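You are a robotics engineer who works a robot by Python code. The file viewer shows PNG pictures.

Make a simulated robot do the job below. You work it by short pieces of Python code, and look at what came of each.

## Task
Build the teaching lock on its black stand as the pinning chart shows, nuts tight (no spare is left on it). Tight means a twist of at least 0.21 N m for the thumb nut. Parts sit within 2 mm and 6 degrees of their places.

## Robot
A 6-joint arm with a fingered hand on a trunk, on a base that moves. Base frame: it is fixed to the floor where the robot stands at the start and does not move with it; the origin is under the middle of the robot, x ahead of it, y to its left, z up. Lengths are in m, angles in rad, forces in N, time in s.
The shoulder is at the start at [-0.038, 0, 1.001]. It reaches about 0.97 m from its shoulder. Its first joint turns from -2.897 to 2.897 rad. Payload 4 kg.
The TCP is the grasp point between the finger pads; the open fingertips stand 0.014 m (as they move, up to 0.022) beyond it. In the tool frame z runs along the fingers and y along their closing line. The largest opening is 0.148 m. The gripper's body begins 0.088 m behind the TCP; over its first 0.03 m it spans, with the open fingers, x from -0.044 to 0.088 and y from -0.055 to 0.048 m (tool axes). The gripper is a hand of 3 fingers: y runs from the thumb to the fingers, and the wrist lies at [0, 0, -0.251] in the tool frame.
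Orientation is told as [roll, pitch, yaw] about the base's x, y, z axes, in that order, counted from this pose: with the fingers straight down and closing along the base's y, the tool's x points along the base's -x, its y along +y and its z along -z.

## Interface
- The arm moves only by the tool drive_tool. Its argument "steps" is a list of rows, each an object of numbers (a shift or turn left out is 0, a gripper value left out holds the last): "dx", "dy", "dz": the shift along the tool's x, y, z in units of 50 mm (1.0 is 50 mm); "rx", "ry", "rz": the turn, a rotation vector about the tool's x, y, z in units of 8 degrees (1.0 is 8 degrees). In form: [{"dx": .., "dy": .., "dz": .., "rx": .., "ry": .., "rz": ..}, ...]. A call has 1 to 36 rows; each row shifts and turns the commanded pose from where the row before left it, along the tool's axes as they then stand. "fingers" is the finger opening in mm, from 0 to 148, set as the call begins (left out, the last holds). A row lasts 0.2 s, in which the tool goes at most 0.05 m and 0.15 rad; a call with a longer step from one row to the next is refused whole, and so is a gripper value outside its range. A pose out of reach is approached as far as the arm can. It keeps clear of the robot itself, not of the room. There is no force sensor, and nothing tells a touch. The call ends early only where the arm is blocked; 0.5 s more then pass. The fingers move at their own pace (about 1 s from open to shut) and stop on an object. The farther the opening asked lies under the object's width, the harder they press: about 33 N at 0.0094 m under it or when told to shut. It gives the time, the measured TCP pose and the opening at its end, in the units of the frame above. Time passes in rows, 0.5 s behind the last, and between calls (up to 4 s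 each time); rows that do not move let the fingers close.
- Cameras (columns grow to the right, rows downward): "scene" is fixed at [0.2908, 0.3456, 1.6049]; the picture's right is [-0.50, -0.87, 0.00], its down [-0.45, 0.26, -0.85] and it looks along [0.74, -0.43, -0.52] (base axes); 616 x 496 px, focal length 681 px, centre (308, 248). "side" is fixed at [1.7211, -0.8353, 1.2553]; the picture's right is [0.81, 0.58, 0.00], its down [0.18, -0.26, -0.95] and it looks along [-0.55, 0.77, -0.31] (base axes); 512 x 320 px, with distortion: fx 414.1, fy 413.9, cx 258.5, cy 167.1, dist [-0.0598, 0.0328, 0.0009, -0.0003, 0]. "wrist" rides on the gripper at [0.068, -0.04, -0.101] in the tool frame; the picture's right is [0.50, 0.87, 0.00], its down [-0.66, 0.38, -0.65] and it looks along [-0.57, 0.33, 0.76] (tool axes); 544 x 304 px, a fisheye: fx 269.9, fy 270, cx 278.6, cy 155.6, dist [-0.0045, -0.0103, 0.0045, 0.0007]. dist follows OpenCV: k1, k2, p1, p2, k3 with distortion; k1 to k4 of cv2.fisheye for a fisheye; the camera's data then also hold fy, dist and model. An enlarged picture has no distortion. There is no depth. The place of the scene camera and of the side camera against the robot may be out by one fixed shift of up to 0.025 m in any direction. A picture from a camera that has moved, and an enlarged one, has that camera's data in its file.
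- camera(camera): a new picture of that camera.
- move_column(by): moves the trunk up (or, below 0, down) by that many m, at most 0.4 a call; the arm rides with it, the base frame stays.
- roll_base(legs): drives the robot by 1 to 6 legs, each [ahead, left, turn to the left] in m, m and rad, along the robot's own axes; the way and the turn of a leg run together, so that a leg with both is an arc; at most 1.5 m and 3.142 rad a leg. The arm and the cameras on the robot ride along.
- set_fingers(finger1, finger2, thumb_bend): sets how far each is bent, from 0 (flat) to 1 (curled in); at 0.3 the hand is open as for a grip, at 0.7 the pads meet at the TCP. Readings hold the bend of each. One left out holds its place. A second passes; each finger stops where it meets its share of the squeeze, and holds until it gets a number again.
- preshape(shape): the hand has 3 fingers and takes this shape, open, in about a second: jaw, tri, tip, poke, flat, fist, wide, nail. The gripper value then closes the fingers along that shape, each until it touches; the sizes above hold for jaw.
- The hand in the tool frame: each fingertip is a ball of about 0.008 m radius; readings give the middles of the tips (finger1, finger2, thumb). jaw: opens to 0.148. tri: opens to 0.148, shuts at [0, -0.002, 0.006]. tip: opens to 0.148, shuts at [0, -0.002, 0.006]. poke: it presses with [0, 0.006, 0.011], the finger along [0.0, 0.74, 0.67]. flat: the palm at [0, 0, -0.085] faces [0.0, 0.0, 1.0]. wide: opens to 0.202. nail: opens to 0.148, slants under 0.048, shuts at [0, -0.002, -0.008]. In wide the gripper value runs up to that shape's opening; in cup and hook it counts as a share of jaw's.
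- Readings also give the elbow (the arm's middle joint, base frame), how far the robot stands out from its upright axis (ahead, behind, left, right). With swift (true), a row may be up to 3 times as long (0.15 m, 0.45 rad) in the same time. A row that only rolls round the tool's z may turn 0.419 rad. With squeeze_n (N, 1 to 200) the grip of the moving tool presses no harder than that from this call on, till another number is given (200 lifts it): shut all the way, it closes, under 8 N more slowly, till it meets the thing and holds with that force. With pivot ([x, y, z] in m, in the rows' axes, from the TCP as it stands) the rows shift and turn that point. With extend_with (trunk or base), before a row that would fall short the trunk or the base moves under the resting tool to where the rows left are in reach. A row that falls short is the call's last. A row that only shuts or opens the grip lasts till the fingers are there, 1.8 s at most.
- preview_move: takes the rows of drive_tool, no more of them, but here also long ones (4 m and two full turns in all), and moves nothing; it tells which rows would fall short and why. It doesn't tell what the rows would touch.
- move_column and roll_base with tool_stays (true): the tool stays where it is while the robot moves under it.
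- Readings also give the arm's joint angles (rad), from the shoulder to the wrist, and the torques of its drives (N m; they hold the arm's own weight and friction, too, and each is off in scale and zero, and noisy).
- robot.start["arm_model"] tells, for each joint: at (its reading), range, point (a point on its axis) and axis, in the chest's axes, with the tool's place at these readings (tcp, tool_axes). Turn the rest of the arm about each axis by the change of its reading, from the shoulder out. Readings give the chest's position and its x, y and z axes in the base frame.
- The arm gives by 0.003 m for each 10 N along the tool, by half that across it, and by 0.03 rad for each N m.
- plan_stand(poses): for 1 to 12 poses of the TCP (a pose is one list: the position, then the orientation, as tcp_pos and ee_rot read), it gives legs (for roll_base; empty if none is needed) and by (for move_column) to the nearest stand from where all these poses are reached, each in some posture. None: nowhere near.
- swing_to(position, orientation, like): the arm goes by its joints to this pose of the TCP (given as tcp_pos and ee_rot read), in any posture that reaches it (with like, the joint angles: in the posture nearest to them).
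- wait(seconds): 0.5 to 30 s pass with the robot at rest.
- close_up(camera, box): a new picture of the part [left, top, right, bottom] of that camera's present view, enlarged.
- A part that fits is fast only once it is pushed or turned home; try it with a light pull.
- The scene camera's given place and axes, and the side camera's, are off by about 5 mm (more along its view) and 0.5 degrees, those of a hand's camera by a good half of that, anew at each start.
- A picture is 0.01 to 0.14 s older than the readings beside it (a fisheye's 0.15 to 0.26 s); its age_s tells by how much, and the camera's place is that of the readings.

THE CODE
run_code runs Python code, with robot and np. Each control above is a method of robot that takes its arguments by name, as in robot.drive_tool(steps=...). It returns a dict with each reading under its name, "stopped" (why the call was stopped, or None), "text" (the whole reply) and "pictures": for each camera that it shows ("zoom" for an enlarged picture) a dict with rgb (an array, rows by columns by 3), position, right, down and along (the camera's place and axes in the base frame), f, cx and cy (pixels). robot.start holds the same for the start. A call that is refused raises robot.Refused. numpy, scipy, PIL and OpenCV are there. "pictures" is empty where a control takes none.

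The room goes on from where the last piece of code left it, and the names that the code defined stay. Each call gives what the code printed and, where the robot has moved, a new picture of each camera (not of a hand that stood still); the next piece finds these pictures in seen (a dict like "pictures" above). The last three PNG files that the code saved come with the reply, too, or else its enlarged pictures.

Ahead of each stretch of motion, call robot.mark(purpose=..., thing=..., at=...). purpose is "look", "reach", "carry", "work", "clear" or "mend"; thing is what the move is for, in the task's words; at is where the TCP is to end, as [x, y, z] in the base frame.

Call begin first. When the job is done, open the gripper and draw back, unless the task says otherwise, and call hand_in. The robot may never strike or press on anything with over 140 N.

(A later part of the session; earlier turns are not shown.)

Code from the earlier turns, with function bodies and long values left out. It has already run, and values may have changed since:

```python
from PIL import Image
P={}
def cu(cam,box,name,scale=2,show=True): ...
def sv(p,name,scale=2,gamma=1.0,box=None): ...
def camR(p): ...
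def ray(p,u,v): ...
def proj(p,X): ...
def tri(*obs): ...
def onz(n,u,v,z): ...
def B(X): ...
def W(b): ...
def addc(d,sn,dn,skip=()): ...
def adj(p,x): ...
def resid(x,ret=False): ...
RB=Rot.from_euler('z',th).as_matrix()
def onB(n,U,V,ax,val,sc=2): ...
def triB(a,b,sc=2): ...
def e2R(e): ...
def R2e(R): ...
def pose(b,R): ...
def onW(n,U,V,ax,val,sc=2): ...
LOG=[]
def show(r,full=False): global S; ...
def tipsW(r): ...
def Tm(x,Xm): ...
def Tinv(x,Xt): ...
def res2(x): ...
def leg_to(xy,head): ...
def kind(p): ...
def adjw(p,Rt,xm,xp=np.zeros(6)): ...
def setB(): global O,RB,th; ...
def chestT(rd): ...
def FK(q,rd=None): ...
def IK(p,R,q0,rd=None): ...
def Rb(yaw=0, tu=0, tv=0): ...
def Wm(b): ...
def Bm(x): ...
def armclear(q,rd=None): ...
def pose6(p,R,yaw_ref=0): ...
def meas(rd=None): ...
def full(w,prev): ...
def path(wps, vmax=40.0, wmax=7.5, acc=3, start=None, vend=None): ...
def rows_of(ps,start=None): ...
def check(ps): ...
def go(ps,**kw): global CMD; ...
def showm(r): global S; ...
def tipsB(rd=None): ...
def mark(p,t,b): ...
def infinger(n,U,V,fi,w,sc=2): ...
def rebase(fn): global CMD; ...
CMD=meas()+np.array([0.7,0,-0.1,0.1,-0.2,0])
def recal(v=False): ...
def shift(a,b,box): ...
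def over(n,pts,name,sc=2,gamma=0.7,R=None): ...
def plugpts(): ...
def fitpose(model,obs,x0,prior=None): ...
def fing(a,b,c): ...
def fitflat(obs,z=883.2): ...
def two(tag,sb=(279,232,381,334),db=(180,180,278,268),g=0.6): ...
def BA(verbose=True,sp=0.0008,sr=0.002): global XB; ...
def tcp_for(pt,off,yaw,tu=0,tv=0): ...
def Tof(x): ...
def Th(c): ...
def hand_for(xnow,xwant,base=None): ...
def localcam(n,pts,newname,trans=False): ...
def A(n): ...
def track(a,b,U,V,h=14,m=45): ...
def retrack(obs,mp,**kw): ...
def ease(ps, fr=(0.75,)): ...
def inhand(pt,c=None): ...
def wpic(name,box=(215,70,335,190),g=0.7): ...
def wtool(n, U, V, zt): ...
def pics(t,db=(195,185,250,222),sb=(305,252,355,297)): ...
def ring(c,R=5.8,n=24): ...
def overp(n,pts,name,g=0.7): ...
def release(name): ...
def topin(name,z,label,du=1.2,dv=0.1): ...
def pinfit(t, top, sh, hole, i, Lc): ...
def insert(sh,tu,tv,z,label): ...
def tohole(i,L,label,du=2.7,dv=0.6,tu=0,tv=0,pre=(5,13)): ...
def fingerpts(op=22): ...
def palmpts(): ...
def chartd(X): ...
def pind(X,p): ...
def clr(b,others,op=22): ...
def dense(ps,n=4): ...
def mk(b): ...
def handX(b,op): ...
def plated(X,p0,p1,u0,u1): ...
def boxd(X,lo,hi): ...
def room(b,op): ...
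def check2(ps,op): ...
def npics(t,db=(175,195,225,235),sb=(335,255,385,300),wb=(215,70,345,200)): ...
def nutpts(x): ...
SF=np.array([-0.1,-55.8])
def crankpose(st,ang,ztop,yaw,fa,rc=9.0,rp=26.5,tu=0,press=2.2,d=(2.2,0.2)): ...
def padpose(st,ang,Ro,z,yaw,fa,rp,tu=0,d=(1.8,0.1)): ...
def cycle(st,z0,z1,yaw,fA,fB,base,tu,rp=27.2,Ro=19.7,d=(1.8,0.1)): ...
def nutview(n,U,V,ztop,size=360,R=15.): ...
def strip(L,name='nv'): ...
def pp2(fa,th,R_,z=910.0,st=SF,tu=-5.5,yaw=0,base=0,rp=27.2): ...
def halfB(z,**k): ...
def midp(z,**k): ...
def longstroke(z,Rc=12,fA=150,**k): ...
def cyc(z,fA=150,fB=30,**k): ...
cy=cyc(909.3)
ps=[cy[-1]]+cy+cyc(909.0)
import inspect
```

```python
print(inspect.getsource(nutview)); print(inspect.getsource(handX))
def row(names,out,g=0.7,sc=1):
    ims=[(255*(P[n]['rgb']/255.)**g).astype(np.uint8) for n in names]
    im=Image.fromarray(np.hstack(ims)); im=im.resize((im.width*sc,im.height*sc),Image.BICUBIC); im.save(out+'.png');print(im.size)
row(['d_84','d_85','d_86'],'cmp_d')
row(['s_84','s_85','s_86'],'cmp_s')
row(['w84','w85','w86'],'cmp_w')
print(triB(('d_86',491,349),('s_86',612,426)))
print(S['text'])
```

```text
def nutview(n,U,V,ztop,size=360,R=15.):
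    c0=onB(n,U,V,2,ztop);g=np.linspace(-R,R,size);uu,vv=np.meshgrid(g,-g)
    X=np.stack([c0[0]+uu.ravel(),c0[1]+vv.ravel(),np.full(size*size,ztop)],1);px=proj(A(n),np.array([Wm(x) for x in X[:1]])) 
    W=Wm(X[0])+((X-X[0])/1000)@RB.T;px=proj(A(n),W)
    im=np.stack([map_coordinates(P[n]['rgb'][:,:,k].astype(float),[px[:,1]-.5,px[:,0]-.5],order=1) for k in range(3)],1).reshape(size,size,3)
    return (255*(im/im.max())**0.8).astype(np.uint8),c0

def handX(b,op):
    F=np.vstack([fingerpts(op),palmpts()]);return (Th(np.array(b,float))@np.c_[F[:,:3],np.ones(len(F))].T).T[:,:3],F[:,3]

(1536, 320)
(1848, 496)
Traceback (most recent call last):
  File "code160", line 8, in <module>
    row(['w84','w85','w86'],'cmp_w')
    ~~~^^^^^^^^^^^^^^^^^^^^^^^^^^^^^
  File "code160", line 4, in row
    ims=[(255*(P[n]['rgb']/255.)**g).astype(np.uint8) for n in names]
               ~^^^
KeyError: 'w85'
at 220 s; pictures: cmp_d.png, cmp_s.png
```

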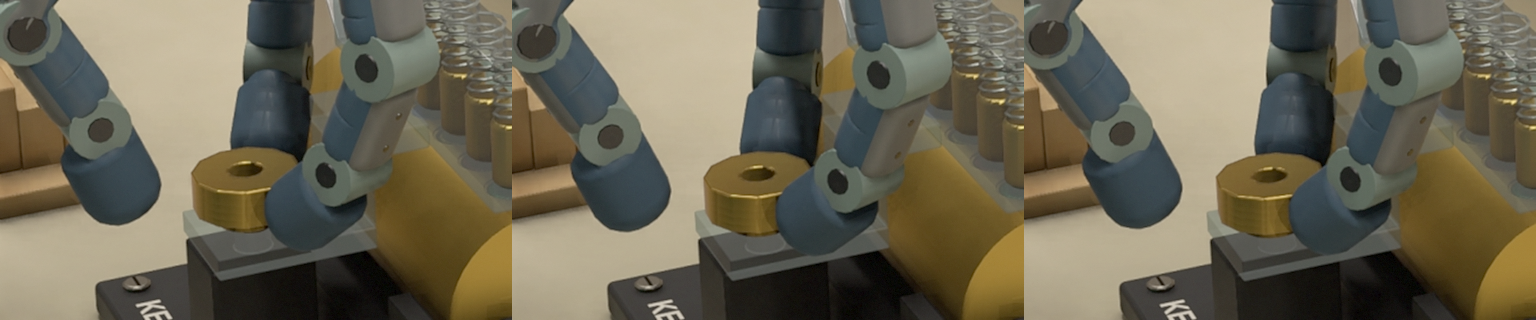

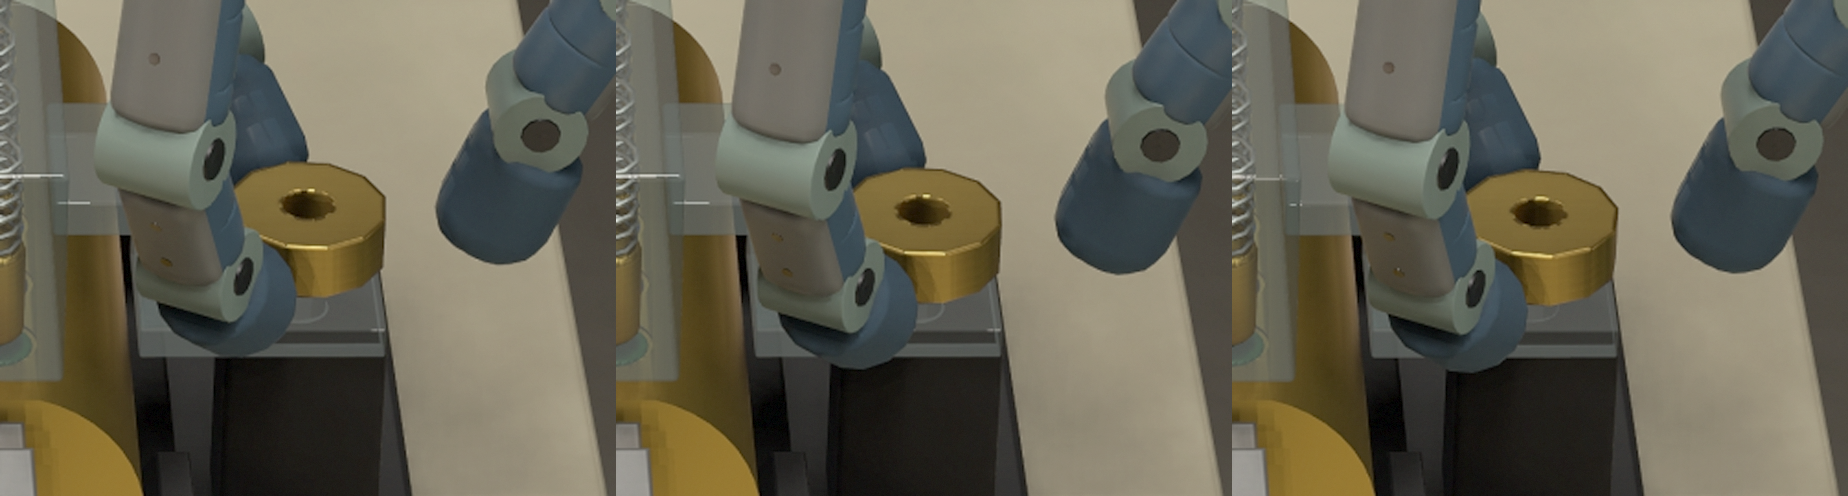

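```python
print(triB(('d_86',491,349),('s_86',612,426)))
print(S['text'])
print(np.round(fingerpts(24),1))
```

```text
(array([ -0.5, -55.8, 911. ]), np.float64(0.12))
clock: 220.4
tcp_pos: [1.1747, -0.2913, 0.9177]
ee_rot: [-0.093, 0.0, -0.517]
opening: 0.0344
shape: jaw
bend: [0.61, 0.6, 0.61]
fingertips: [[0.0203, 0.0151, 0.0051], [-0.0225, 0.0134, 0.0054], [-0.0011, -0.025, 0.0054]]
joint angles: [-0.311, 0.356, 0.0, 2.456, 0.012, 0.351, 0.288]
joint torques: [-0.24, -11.15, -0.27, -1.72, 0.09, -0.12, -0.04]
elbow: [1.1656, -0.3949, 1.4897]
joints allow a turn about the tool's z of: [2.618, -3.316]
trunk travel left (down, up): [-0.314, 0.003]
robot x, y, heading: [1.1205, -0.5707, 1.044]
stands out: [0.345, 0.26, 0.339, 0.26]
chest position: [1.103, -0.605, 1.168]
chest axes: [[0.502, 0.8617, -0.0741], [-0.864, 0.5034, 0.0001], [0.0374, 0.0639, 0.9973]]
[[ 19.3  11.1   8.    9.8  30. ]
 [ 20.3  11.7   5.4   9.9  30. ]
 [ 21.3  12.3   2.8  10.   30. ]
 [ 22.3  12.9   0.1  10.1  30. ]
 [ 23.3  13.4  -2.5  10.2  30. ]
 [ 24.3  14.   -5.1  10.2  30. ]
 [ 25.3  14.6  -7.8  10.3  30. ]
 [ 26.3  15.2 -10.4  10.4  30. ]
 [ 27.3  15.8 -13.   10.5  30. ]
 [ 27.3  15.8 -13.   10.5  30. ]
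 [ 29.5  17.  -16.3  10.6  30. ]
 [ 31.6  18.3 -19.5  10.8  30. ]
 [ 33.8  19.5 -22.7  10.9  30. ]
 [ 36.   20.8 -26.   11.   30. ]
 [ 38.2  22.  -29.2  11.1  30. ]
 [ 40.3  23.3 -32.4  11.2  30. ]
 [ 42.5  24.5 -35.7  11.4  30. ]
 [ 44.7  25.8 -38.9  11.5  30. ]
 [ 44.7  25.8 -38.9  11.5  30. ]
 [ 43.2  25.  -45.9  11.6  30. ]
 [ 41.8  24.1 -52.9  11.6  30. ]
 [ 40.3  23.3 -59.9  11.7  30. ]
 [ 38.8  22.4 -67.   11.8  30. ]
 [ 37.3  21.6 -74.   11.8  30. ]
 [ 35.9  20.7 -81.   11.9  30. ]
 [ 34.4  19.9 -88.   11.9  30. ]
 [ 32.9  19.  -95.   12.   30. ]
 [-19.3  11.1   8.    9.8 150. ]
 [-20.3  11.7   5.4   9.9 150. ]
 [-21.3  12.3   2.8  10.  150. ]
 [-22.3  12.9   0.1  10.1 150. ]
 [-23.3  13.4  -2.5  10.2 150. ]
 [-24.3  14.   -5.1  10.2 150. ]
 [-25.3  14.6  -7.8  10.3 150. ]
 [-26.3  15.2 -10.4  10.4 150. ]
 [-27.3  15.8 -13.   10.5 150. ]
 [-27.3  15.8 -13.   10.5 150. ]
 [-29.5  17.  -16.3  10.6 150. ]
 [-31.6  18.3 -19.5  10.8 150. ]
 [-33.8  19.5 -22.7  10.9 150. ]
 [-36.   20.8 -26.   11.  150. ]
 [-38.2  22.  -29.2  11.1 150. ]
 [-40.3  23.3 -32.4  11.2 150. ]
 [-42.5  24.5 -35.7  11.4 150. ]
 [-44.7  25.8 -38.9  11.5 150. ]
 [-44.7  25.8 -38.9  11.5 150. ]
 [-43.2  25.  -45.9  11.6 150. ]
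 [-41.8  24.1 -52.9  11.6 150. ]
 [-40.3  23.3 -59.9  11.7 150. ]
 [-38.8  22.4 -67.   11.8 150. ]
 [-37.3  21.6 -74.   11.8 150. ]
 [-35.9  20.7 -81.   11.9 150. ]
 [-34.4  19.9 -88.   11.9 150. ]
 [-32.9  19.  -95.   12.  150. ]
 [ -0.  -22.3   8.    9.8 270. ]
 [ -0.  -23.4   5.4   9.9 270. ]
 [ -0.  -24.6   2.8  10.  270. ]
 [ -0.  -25.7   0.1  10.1 270. ]
 [ -0.  -26.9  -2.5  10.2 270. ]
 [ -0.  -28.   -5.1  10.2 270. ]
 [ -0.  -29.2  -7.8  10.3 270. ]
 [ -0.  -30.4 -10.4  10.4 270. ]
 [ -0.  -31.5 -13.   10.5 270. ]
 [ -0.  -31.5 -13.   10.5 270. ]
 [ -0.  -34.  -16.3  10.6 270. ]
 [ -0.  -36.5 -19.5  10.8 270. ]
 [ -0.  -39.  -22.7  10.9 270. ]
 [ -0.  -41.6 -26.   11.  270. ]
 [ -0.  -44.1 -29.2  11.1 270. ]
 [ -0.  -46.6 -32.4  11.2 270. ]
 [ -0.  -49.1 -35.7  11.4 270. ]
 [ -0.  -51.6 -38.9  11.5 270. ]
 [ -0.  -51.6 -38.9  11.5 270. ]
 [ -0.  -49.9 -45.9  11.6 270. ]
 [ -0.  -48.2 -52.9  11.6 270. ]
 [ -0.  -46.5 -59.9  11.7 270. ]
 [ -0.  -44.8 -67.   11.8 270. ]
 [ -0.  -43.1 -74.   11.8 270. ]
 [ -0.  -41.4 -81.   11.9 270. ]
 [ -0.  -39.7 -88.   11.9 270. ]
 [ -0.  -38.  -95.   12.  270. ]]
at 220 s; pictures: none, as the robot has not moved
```

```python
def fpts3(rps):
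    out=[]
    for a,rp in zip((30,150,270),rps):
        F=fingerpts(25+(rp-22.8)/0.516);out.append(F[F[:,4]==a])
    return np.vstack(out)
def contact_rp(b,st,Rc=22.4):
    T=Th(np.array(b,float));o=[];zs=[]
    for a in (30,150,270):
        e=np.array([np.cos(np.radians(a)),np.sin(np.radians(a))])
        for rp in np.arange(45,4,-0.05):
            p=T@np.r_[e*rp,8.1+(rp-22.8)/8,1]
            if np.hypot(p[0]-st[0],p[1]-st[1])<=Rc: break
        o.append(rp);zs.append(p[2])
    return np.array(o),np.array(zs)
def room3(b,rps):
    F=np.vstack([fpts3(rps),palmpts()]);X=(Th(np.array(b,float))@np.c_[F[:,:3],np.ones(len(F))].T).T[:,:3];R_=F[:,3]
    o=dict(chart=(chartd(X)-R_).min()-2,body=(boxd(X,[-59.2,-11.6,916.7],[59.4,11.9,956])-R_).min(),strap=(boxd(X,[-15.6,-32.4,891],[15.8,32.9,921.4])-R_).min(),low=(X[:,2]-R_).min())
    return {k:round(float(v),1) for k,v in o.items()}
def piv(b,st,phi):
    T=Th(np.array(b,float));c,s=np.cos(np.radians(phi)),np.sin(np.radians(phi));M=np.eye(4);M[:2,:2]=[[c,-s],[s,c]];M[:2,3]=np.array(st[:2])-M[:2,:2]@np.array(st[:2])
    T=M@T;return pose6(Wm(T[:3,3]),RB@T[:3,:3],b[3]+phi)
q0=np.array(S['joint angles'])
for e in (0,5,8,11):
  for tu in (-3,0,3):
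    b=tcp_for([SF[0],SF[1]-e,907.5],[0,0,8.1],0,tu,0);rps,zs=contact_rp(b,SF)
    print('e',e,'tu',tu,np.round(b,1),np.round(rps,1),np.round(zs,1))
    o=[]
    for phi in (0,10,15,20,25,30):
        bb=piv(b,SF,phi);q,er=IK(Wm(bb[:3]),Rb(*bb[3:]),q0);r=room3(bb,rps);o.append((phi,round(q[3],2),r['body'],r['strap']))
    print('    ',o)
```

```text
e 0 tu -3 [ -0.1 -55.4 915.6   0.   -3.    0. ] [22.4 22.4 22.4] [907.  907.  908.7]
     [(0, np.float64(2.47), 4.4, 1.8), (10, np.float64(2.47), -2.9, -3.0), (15, np.float64(2.47), -6.2, -5.5), (20, np.float64(2.47), -9.2, -7.9), (25, np.float64(2.47), -11.5, -10.2), (30, np.float64(2.47), -11.5, -10.2)]
e 0 tu 0 [ -0.1 -55.8 915.6   0.    0.    0. ] [22.4 22.4 22.4] [907.6 907.6 907.6]
     [(0, np.float64(2.51), 6.9, 2.3), (10, np.float64(2.51), -0.5, -2.5), (15, np.float64(2.51), -3.8, -4.9), (20, np.float64(2.51), -6.9, -7.4), (25, np.float64(2.51), -9.6, -9.8), (30, np.float64(2.51), -11.5, -10.2)]
e 0 tu 3 [ -0.1 -56.2 915.6   0.    3.    0. ] [22.4 22.4 22.4] [908.1 908.1 906.4]
     [(0, np.float64(2.55), 9.3, 2.6), (10, np.float64(2.55), 1.9, -1.9), (15, np.float64(2.55), -1.4, -4.3), (20, np.float64(2.55), -4.6, -6.7), (25, np.float64(2.55), -7.4, -9.1), (30, np.float64(2.55), -9.9, -10.2)]
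e 5 tu -3 [ -0.1 -60.4 915.6   0.   -3.    0. ] [24.5 24.5 17.5] [906.7 906.7 909.1]
     [(0, np.float64(2.49), 8.6, 6.0), (10, np.float64(2.49), 1.0, 1.2), (15, np.float64(2.49), -2.5, -1.2), (20, np.float64(2.49), -5.7, -3.7), (25, np.float64(2.49), -8.6, -6.1), (30, np.float64(2.49), -11.2, -8.5)]
e 5 tu 0 [ -0.1 -60.8 915.6   0.    0.    0. ] [24.5 24.5 17.4] [907.3 907.3 908.2]
     [(0, np.float64(2.53), 11.1, 6.5), (10, np.float64(2.53), 3.4, 1.8), (15, np.float64(2.53), -0.1, -0.6), (20, np.float64(2.53), -3.4, -3.0), (25, np.float64(2.53), -6.4, -5.5), (30, np.float64(2.53), -9.1, -7.9)]
e 5 tu 3 [ -0.1 -61.2 915.6   0.    3.    0. ] [24.5 24.5 17.4] [907.9 907.9 907.3]
     [(0, np.float64(2.57), 13.6, 7.0), (10, np.float64(2.57), 5.9, 2.4), (15, np.float64(2.57), 2.3, 0.0), (20, np.float64(2.57), -1.0, -2.4), (25, np.float64(2.57), -4.1, -4.8), (30, np.float64(2.57), -6.9, -7.2)]
e 8 tu -3 [ -0.1 -63.4 915.6   0.   -3.    0. ] [25.3 25.3 14.5] [906.5 906.5 909.3]
     [(0, np.float64(2.5), 11.3, 8.5), (10, np.float64(2.5), 3.5, 3.7), (15, np.float64(2.5), -0.0, 1.3), (20, np.float64(2.5), -3.4, -1.2), (25, np.float64(2.5), -6.4, -3.6), (30, np.float64(2.5), -9.2, -6.1)]
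e 8 tu 0 [ -0.1 -63.8 915.6   0.    0.    0. ] [25.3 25.3 14.4] [907.2 907.2 908.6]
     [(0, np.float64(2.54), 13.8, 9.1), (10, np.float64(2.54), 5.9, 4.4), (15, np.float64(2.54), 2.3, 2.0), (20, np.float64(2.54), -1.1, -0.4), (25, np.float64(2.54), -4.2, -2.8), (30, np.float64(2.54), -7.0, -5.2)]
e 8 tu 3 [ -0.1 -64.2 915.6   0.    3.    0. ] [25.3 25.3 14.4] [907.8 907.8 907.8]
     [(0, np.float64(2.58), 16.3, 9.6), (10, np.float64(2.58), 8.4, 5.0), (15, np.float64(2.58), 4.8, 2.7), (20, np.float64(2.58), 1.3, 0.3), (25, np.float64(2.58), -1.9, -2.1), (30, np.float64(2.58), -4.8, -4.6)]
e 11 tu -3 [ -0.1 -66.4 915.6   0.   -3.    0. ] [25.8 25.8 11.5] [906.5 906.5 909.5]
     [(0, np.float64(2.51), 14.1, 10.9), (10, np.float64(2.51), 6.3, 6.2), (15, np.float64(2.51), 2.6, 3.8), (20, np.float64(2.51), -0.8, 1.4), (25, np.float64(2.51), -4.0, -1.0), (30, np.float64(2.51), -6.8, -3.5)]
e 11 tu 0 [ -0.1 -66.8 915.6   0.    0.    0. ] [25.8 25.8 11.4] [907.1 907.1 908.9]
     [(0, np.float64(2.55), 16.6, 11.6), (10, np.float64(2.55), 8.7, 7.0), (15, np.float64(2.55), 5.0, 4.6), (20, np.float64(2.55), 1.5, 2.2), (25, np.float64(2.55), -1.7, -0.2), (30, np.float64(2.55), -4.7, -2.6)]
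e 11 tu 3 [ -0.1 -67.2 915.6   0.    3.    0. ] [25.8 25.8 11.3] [907.8 907.8 908.3]
     [(0, np.float64(2.58), 19.1, 12.2), (10, np.float64(2.59), 11.2, 7.7), (15, np.float64(2.59), 7.4, 5.4), (20, np.float64(2.59), 3.9, 3.0), (25, np.float64(2.59), 0.6, 0.6), (30, np.float64(2.59), -2.5, -1.8)]
at 220 s; pictures: none, as the robot has not moved
```

```python
wpic('w87',box=(215,70,345,200))
X=np.r_[-0.3,-55.8,911,1]
print(np.linalg.inv(Th(CMD))@X, np.linalg.inv(Th(meas()))@X)
T=[]
for i in range(8):
    r=robot.camera(camera='side'); T.append(r.get('joint torques'))
print(T, r.get('clock'))
```

```text
[1.8    5.3733 5.575  1.    ] [-2.5666  4.09    6.3476  1.    ]
[None, None, None, None, None, None, None, None] None
at 220 s; pictures: w87.png
```

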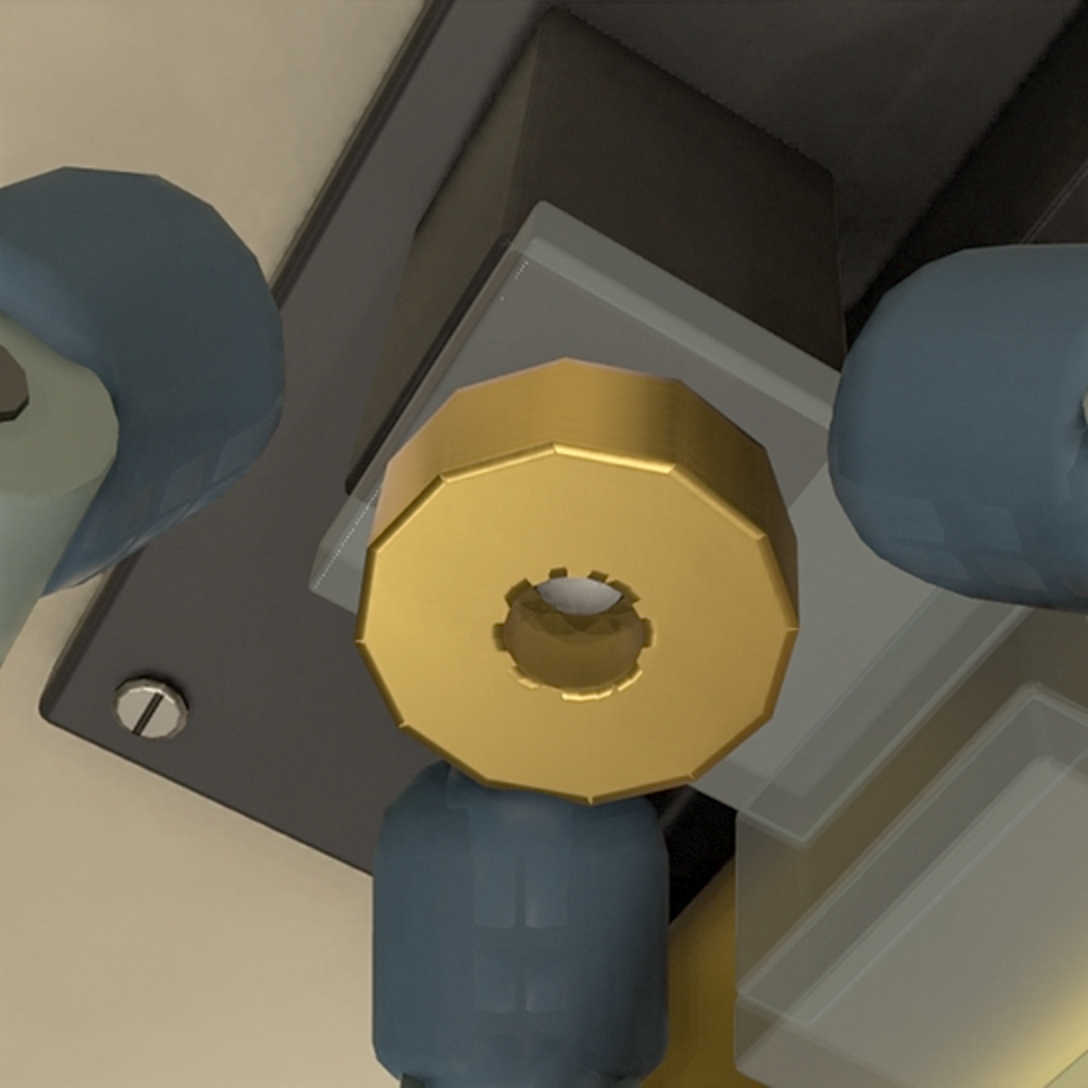

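```python
print(wtool('w87',576,634,5.6),wtool('w87',576,634,6.3))
print([ (round(l['clock'],1),l['joint torques'][-1]) for l in LOG[-25:]])
b0=tcp_for([SF[0],SF[1]-8,907.8],[0,0,8.1],0,0,0)
for phi in (14,13,0,-15,-20):
    bb=piv(b0,SF,phi);q,er=IK(Wm(bb[:3]),Rb(*bb[3:]),q0);print(np.round(bb,1),np.round(q,2),room3(bb,[28,28,28]),room3(bb,[25.3,25.3,14.4]))
```

```text
[-1.45  2.55  5.6 ] [-1.93  2.84  6.3 ]
[(151.8, 0.0), (152.9, 0.01), (154.5, 0.1), (156.0, 0.03), (160.3, 0.03), (161.4, 0.03), (163.0, 0.04), (164.1, 0.05), (168.8, 0.08), (170.1, 0.0), (171.0, 0.11), (171.8, 0.04), (172.3, -0.01), (174.2, 0.01), (177.1, -0.11), (178.7, 0.1), (181.5, -0.02), (183.0, -0.12), (185.4, -0.01), (193.1, -0.04), (195.8, 0.01), (199.2, 0.08), (206.6, 0.0), (213.5, 0.01), (220.4, -0.04)]
[  1.8 -63.6 915.9  14.   -0.    0. ] [-0.32  0.32  0.    2.54 -0.11  0.21  0.17] {'chart': 148.1, 'body': 1.6, 'strap': 2.6, 'low': 897.3} {'chart': 150.0, 'body': 3.0, 'strap': 2.5, 'low': 897.7}
[  1.7 -63.6 915.9  13.   -0.    0. ] [-0.32  0.32  0.    2.54 -0.11  0.21  0.19] {'chart': 148.5, 'body': 2.4, 'strap': 3.1, 'low': 897.3} {'chart': 150.3, 'body': 3.8, 'strap': 3.0, 'low': 897.7}
[ -0.1 -63.8 915.9   0.   -0.    0. ] [-0.33  0.32  0.    2.54 -0.12  0.21  0.43] {'chart': 153.3, 'body': 12.7, 'strap': 9.3, 'low': 897.3} {'chart': 154.6, 'body': 13.8, 'strap': 9.1, 'low': 897.7}
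[ -2.2 -63.5 915.9 -15.   -0.    0. ] [-0.34  0.33  0.    2.53 -0.12  0.21  0.7 ] {'chart': 147.8, 'body': 0.9, 'strap': 2.4, 'low': 897.3} {'chart': 149.6, 'body': 2.3, 'strap': 2.3, 'low': 897.7}
[ -2.8 -63.3 915.9 -20.   -0.    0. ] [-0.34  0.33  0.    2.53 -0.12  0.21  0.79] {'chart': 146.1, 'body': -2.6, 'strap': -0.0, 'low': 897.3} {'chart': 148.1, 'body': -1.1, 'strap': -0.1, 'low': 897.7}
at 220 s; pictures: none, as the robot has not moved
```

```python
DT=np.array([1.9,-0.3,0,0,0,0])
b0=tcp_for([SF[0],SF[1]-8.5,907.8],[0,0,8.1],0,0,0)
def tp(phi,b=None,st=SF): return piv(b0 if b is None else b,st,phi)+DT
mark('work','front thumb nut',tp(-16))
r=go(ease(path([tp(11)],vmax=6,wmax=6,acc=2)),fingers=36)
r=go([CMD.copy()],fingers=0,squeeze_n=20)
print(r['fingertips'],tipsB())
npics('88')
```

```text
t 221.7 stop None  at [  0.9 -63.6 914.9  10.8   0.1  -0.3] err [-2.5  0.9 -1.  -0.2  0.1 -0.3] open 0.0362 bend [0.6, 0.6, 0.6] q [-0.333, 0.326, 0.0, 2.538, -0.136, 0.208, 0.264] tq [0.1, -10.89, -0.15, -1.7, 0.04, 0.06, -0.02]
t 223.6 stop None  at [  0.  -62.8 913.7  10.7   0.1  -0.3] err [-3.4  1.6 -2.2 -0.3  0.1 -0.3] open 0.0192 bend [0.65, 0.61, 0.68] q [-0.335, 0.328, 0.0, 2.538, -0.136, 0.206, 0.267] tq [0.7, -11.28, -0.01, -1.84, -0.09, -0.27, -0.07]
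[[0.0152, 0.0083, 0.0048], [-0.0218, 0.0119, 0.0048], [-0.0004, -0.0103, 0.0051]] [[-16.4 -57.4 908.8]
 [ 19.3 -47.1 909. ]
 [  2.4 -72.8 908.6]]
at 224 s; pictures: scene, wrist, side, w88.png, d_88.png, s_88.png
```

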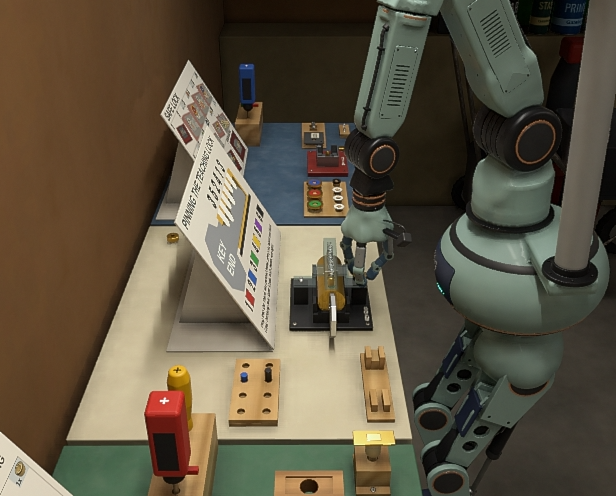

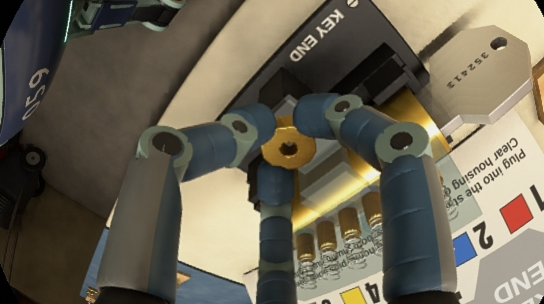

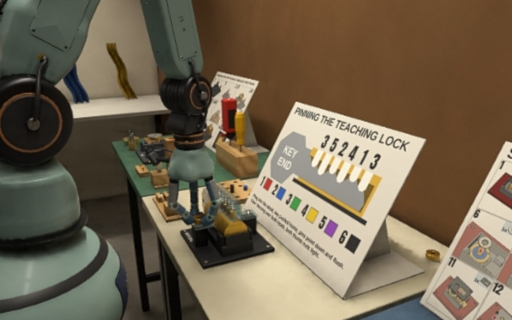

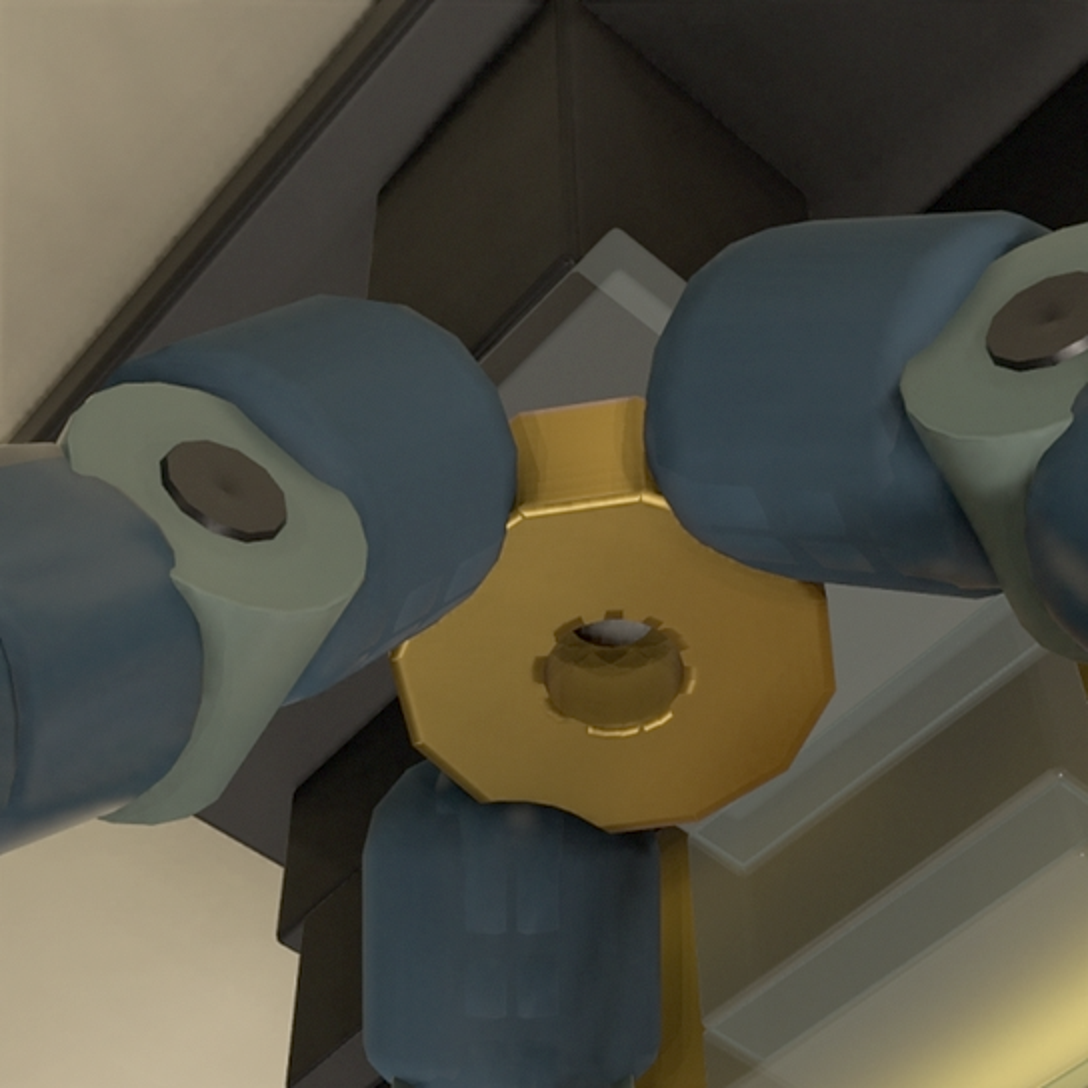

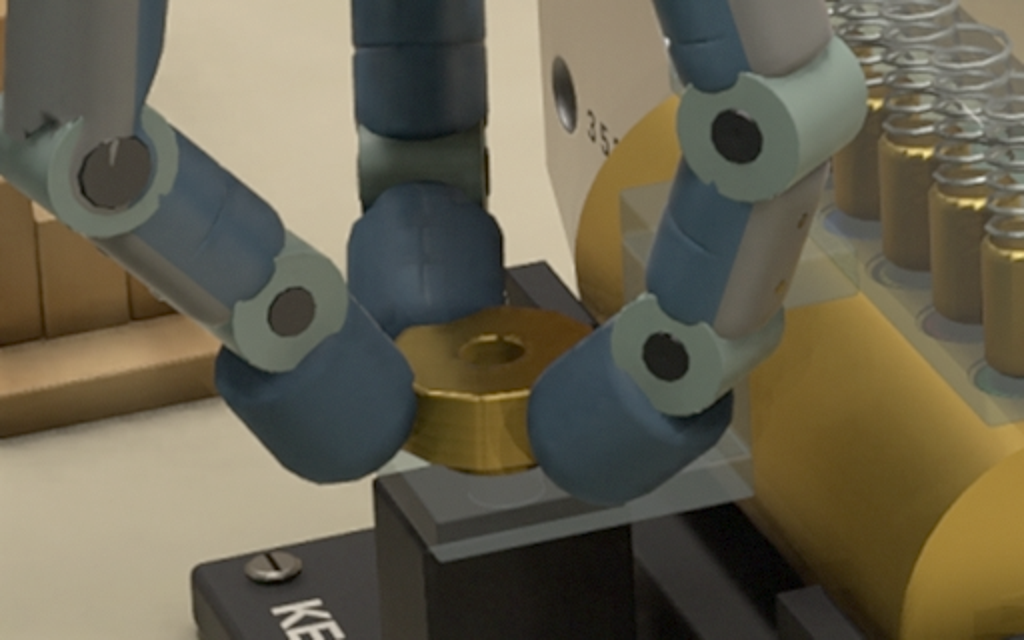

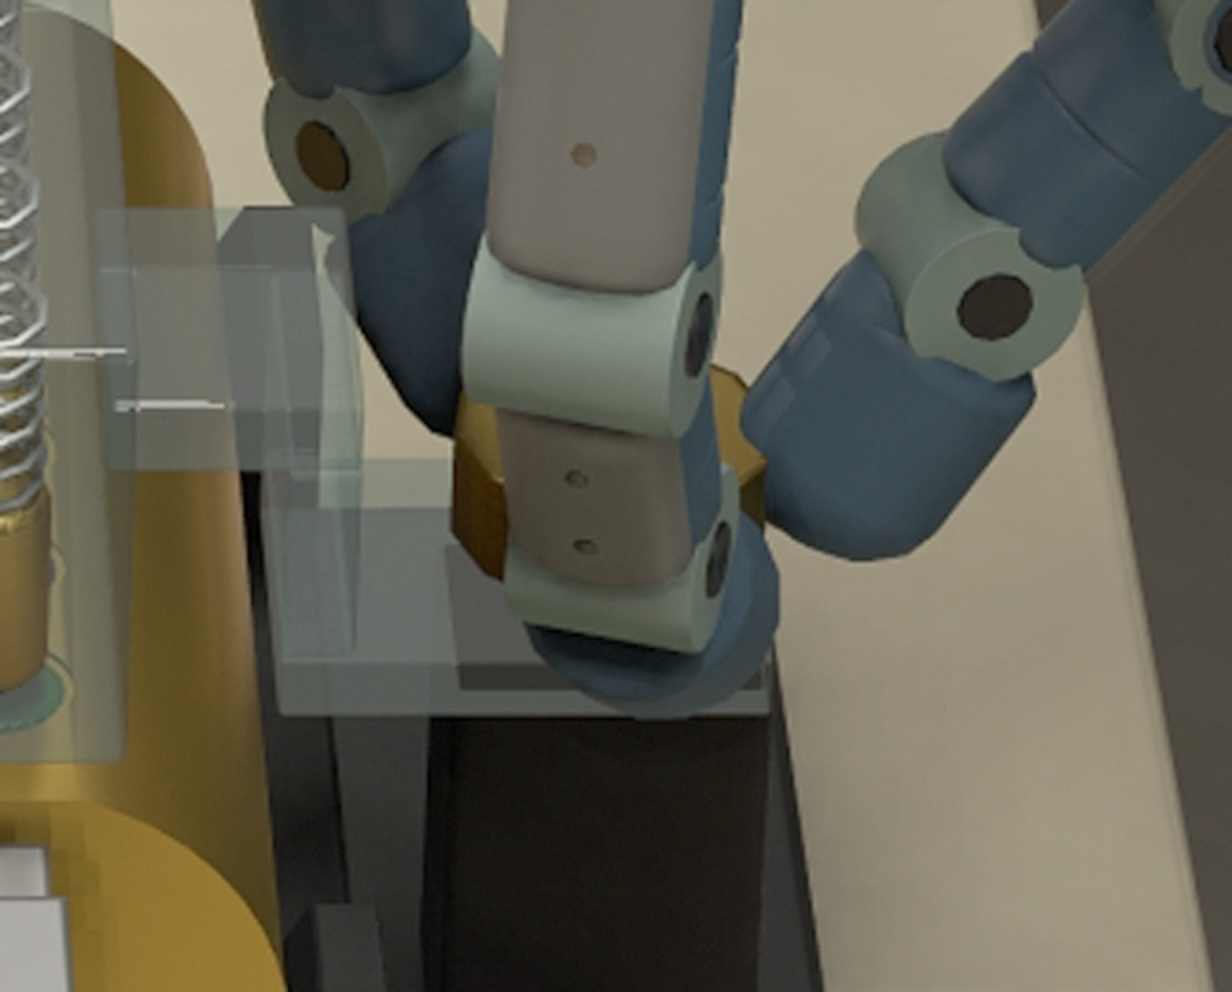

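```python
def tq(n=4):
    T=[robot.wait(seconds=0.5)['joint torques'] for i in range(n)];T=np.array(T);print('J7',T[:,-1],'mean',np.round(T.mean(0),2));return T
r=go([tp(p) for p in (8,2,-4,-10,-14,-16)])
print(r['fingertips'],tipsB())
T=tq(3)
npics('89')
```

```text
t 225.2 stop None  at [ -3.4 -63.6 914.1 -16.1  -0.   -0.2] err [-2.9  0.7 -1.8 -0.1 -0.  -0.2] open 0.0182 bend [0.66, 0.63, 0.68] q [-0.344, 0.332, 0.0, 2.536, -0.127, 0.208, 0.731] tq [-0.94, -12.05, -0.26, -3.23, 0.02, -1.46, 0.17]
[[0.0165, 0.0046, 0.0049], [-0.019, 0.0124, 0.0045], [-0.0001, -0.0083, 0.0046]] [[-18.  -54.6 909.2]
 [ 18.3 -57.  909.7]
 [ -5.6 -71.6 909.5]]
J7 [0.18 0.2  0.21] mean [  0.34 -12.1   -0.19  -2.88   0.03  -1.2    0.2 ]
at 227 s; pictures: scene, wrist, side, w89.png, d_89.png, s_89.png
```

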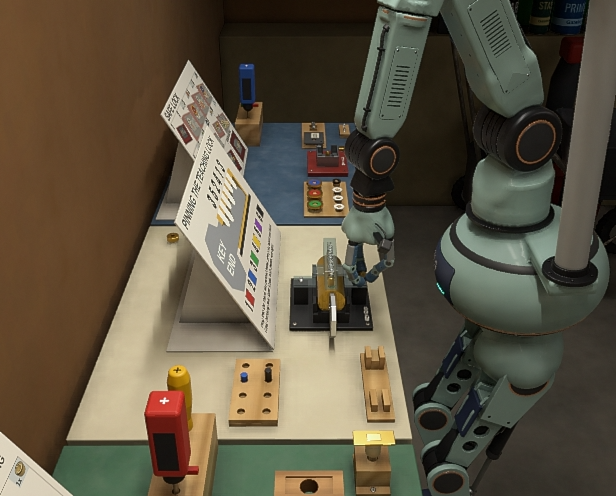

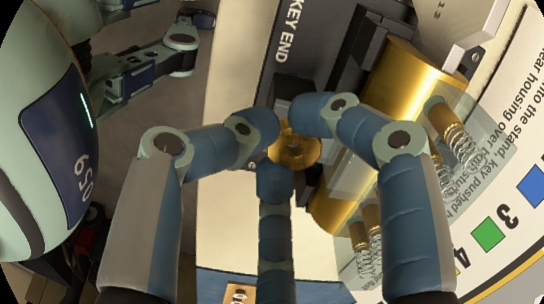

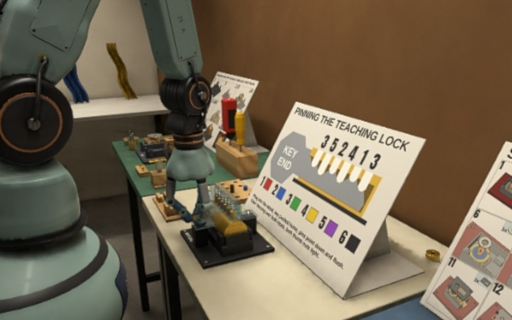

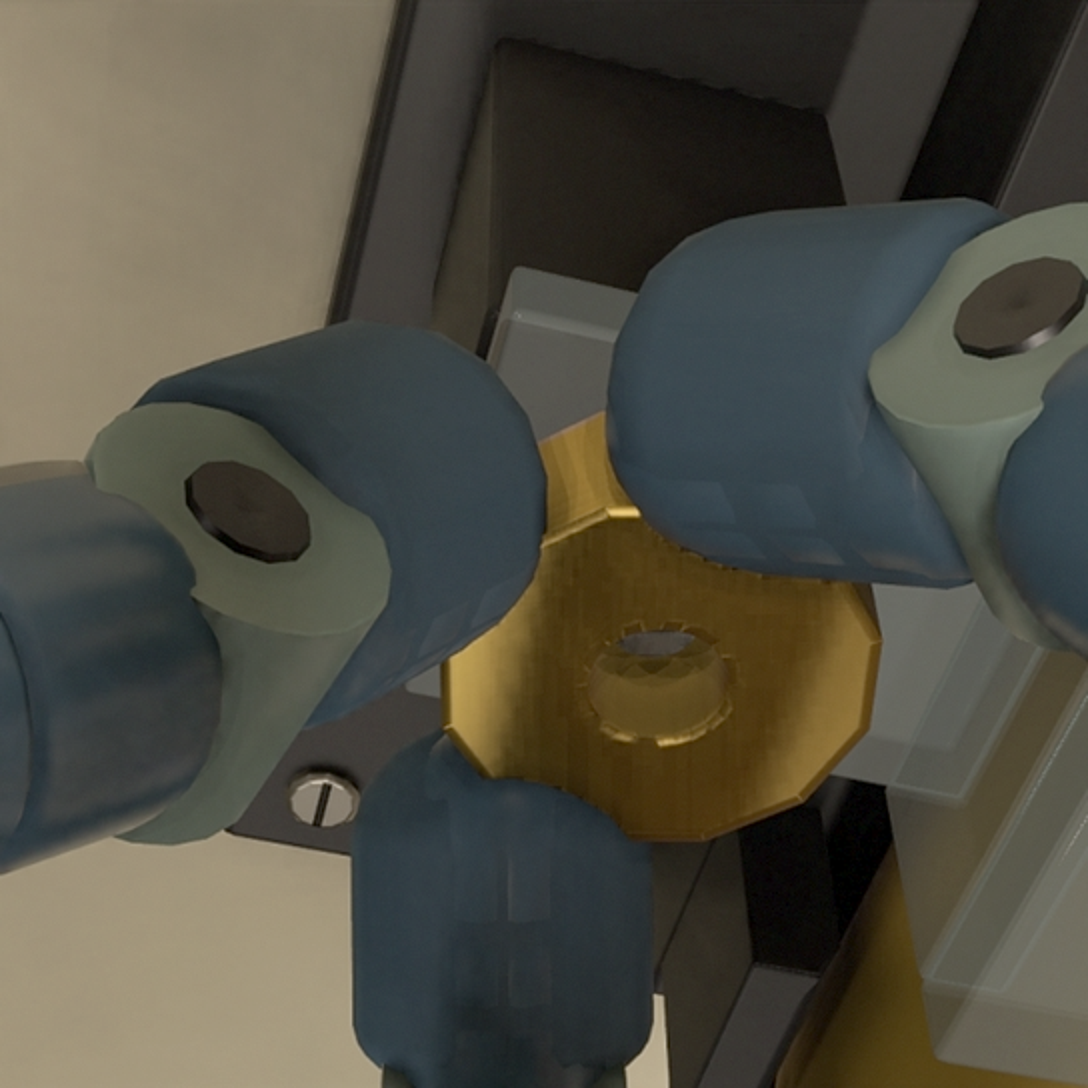

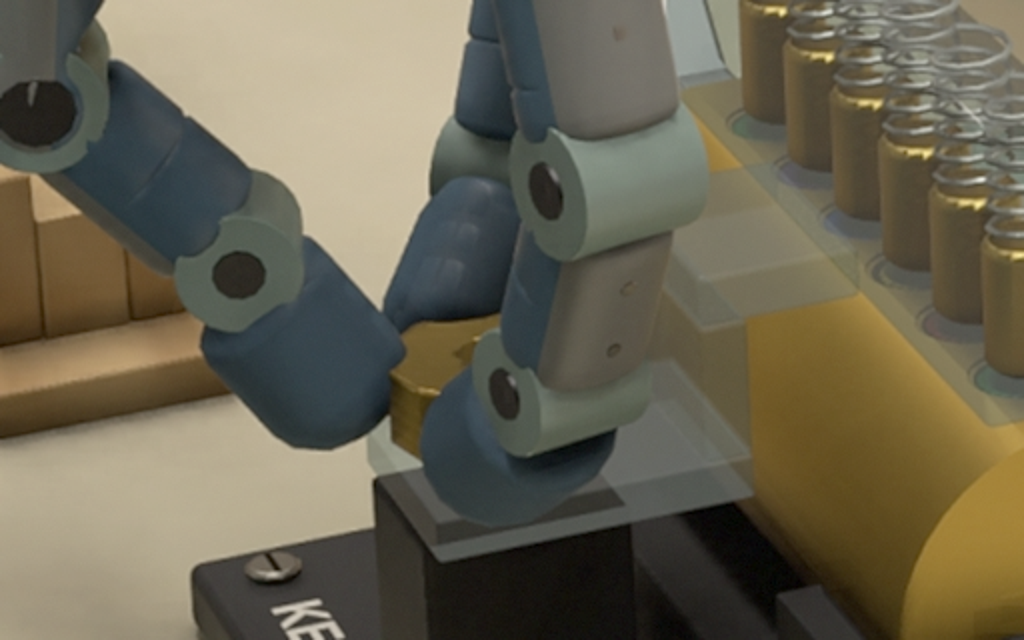

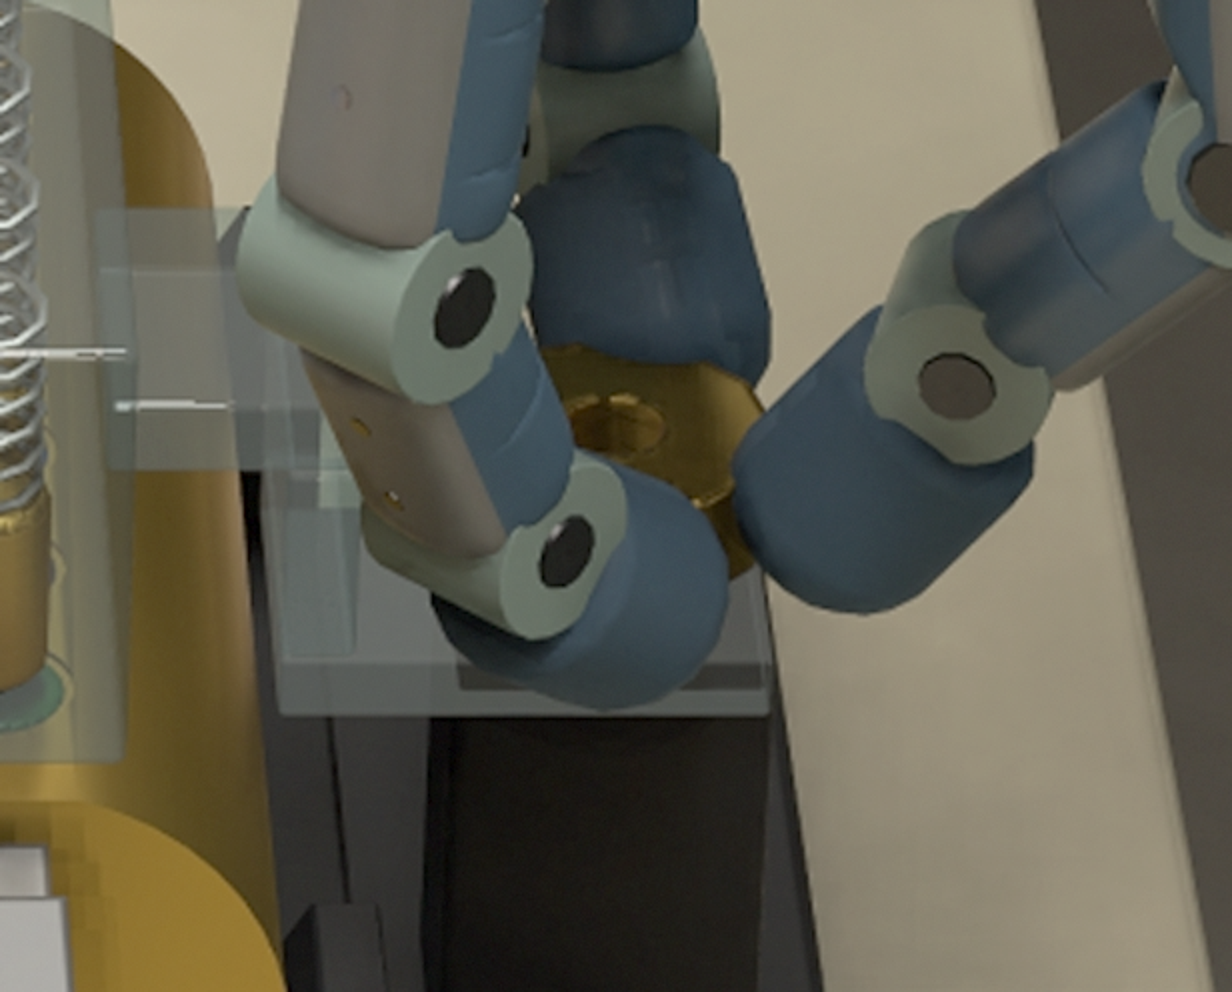

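```python
strip([('w87',576,634,911),('w88',614,672,911),('w89',658,686,911)])
for n,c,vs in (('w87',(576,634),[(555,445),(672,465),(763,533),(797,630),(774,716),(694,779),(591,803),(487,786),(402,726),(358,641),(371,550),(440,476)]),('w88',(614,672),[(645,495),(518,510),(391,655),(410,743),(484,801),(607,831),(828,590),(833,686)]),('w89',(658,686),[(609,508),(540,547),(442,728),(881,642),(870,730),(807,800),(710,839)])):
    c0=onB(n,*c,2,911);a=np.array([np.degrees(np.arctan2(*(onB(n,*v,2,911)-c0)[[1,0]])) for v in vs]);print(n,c0,np.round(a),np.round(a%30,1))
```

```text
[array([ -0.8, -57. , 911. ]), array([  1.2, -55.7, 911. ]), array([  0.7, -56.5, 911. ])]
w87 [ -0.8 -57.  911. ] [-144. -174.  156.  125.   96.   65.   35.    6.  -24.  -54.  -84. -114.] [5.7 6.3 6.3 4.9 6.2 5.3 5.2 5.8 5.9 5.5 5.9 6.4]
w88 [  1.2 -55.7 911. ] [-145. -113.  -55.  -25.    4.   41.  158.  126.] [ 4.9  6.6  4.8  5.2  4.1 10.6  7.7  6.2]
w89 [  0.7 -56.5 911. ] [-152. -131.  -61.  119.   89.   60.   31.] [28.4 19.  28.7 28.7 29.2  0.   0.8]
at 227 s; pictures: nv.png
```

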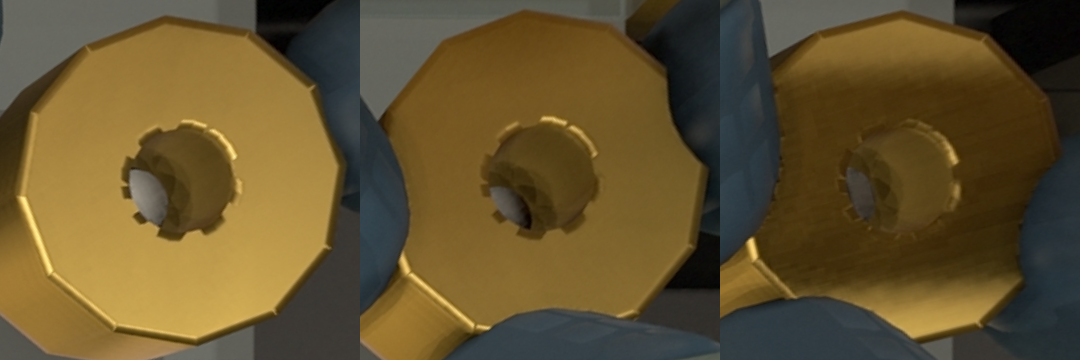

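```python
cu('scene',[315,225,395,290],'s_89b',show=False);sv(P['s_89b'],'s_89b',2,0.7)
cu('side',[165,170,255,235],'d_89b',show=False);sv(P['d_89b'],'d_89b',2,0.7)
m=meas();rps,zs=contact_rp(m,SF);print(m,rps,zs,room3(m,rps))
for l in LOG[-8:]: print(l['clock'],l['joint torques'],l['bend'],l['fingertips'])
```

```text
[ -3.4263 -63.5988 914.1    -16.0877  -0.0476  -0.1652] [24.3  26.4  13.95] [905.7494 905.6186 907.1063] {'chart': 149.3, 'body': 2.2, 'strap': 2.6, 'low': 895.8}
195.8 [1.76, -9.06, 0.0, -1.42, -0.44, -0.16, 0.01] [0.61, 0.64, 0.61] [[0.0209, 0.0119, 0.0059], [-0.0174, 0.0117, 0.0046], [-0.0011, -0.025, 0.0054]]
199.2 [1.68, -11.28, -0.13, -1.72, -0.19, -0.12, 0.08] [0.59, 0.6, 0.61] [[0.0243, 0.0151, 0.0067], [-0.0218, 0.013, 0.0068], [-0.0011, -0.025, 0.0054]]
206.6 [0.07, -11.54, 0.03, -1.33, 0.06, 0.02, 0.0] [0.62, 0.61, 0.61] [[0.0191, 0.0157, 0.005], [-0.0222, 0.0127, 0.0061], [-0.0011, -0.025, 0.0054]]
213.5 [-0.01, -11.41, -0.09, -1.39, 0.05, 0.14, 0.01] [0.61, 0.61, 0.61] [[0.0184, 0.0147, 0.0065], [-0.0224, 0.0136, 0.0063], [-0.0011, -0.025, 0.0054]]
220.4 [-0.24, -11.15, -0.27, -1.72, 0.09, -0.12, -0.04] [0.61, 0.6, 0.61] [[0.0203, 0.0151, 0.0051], [-0.0225, 0.0134, 0.0054], [-0.0011, -0.025, 0.0054]]
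221.7 [0.1, -10.89, -0.15, -1.7, 0.04, 0.06, -0.02] [0.6, 0.6, 0.6] [[0.0217, 0.0129, 0.0062], [-0.0225, 0.0134, 0.0054], [0.0003, -0.0255, 0.0056]]
223.6 [0.7, -11.28, -0.01, -1.84, -0.09, -0.27, -0.07] [0.65, 0.61, 0.68] [[0.0152, 0.0083, 0.0048], [-0.0218, 0.0119, 0.0048], [-0.0004, -0.0103, 0.0051]]
225.2 [-0.94, -12.05, -0.26, -3.23, 0.02, -1.46, 0.17] [0.66, 0.63, 0.68] [[0.0165, 0.0046, 0.0049], [-0.019, 0.0124, 0.0045], [-0.0001, -0.0083, 0.0046]]
at 227 s; pictures: s_89b.png, d_89b.png
```

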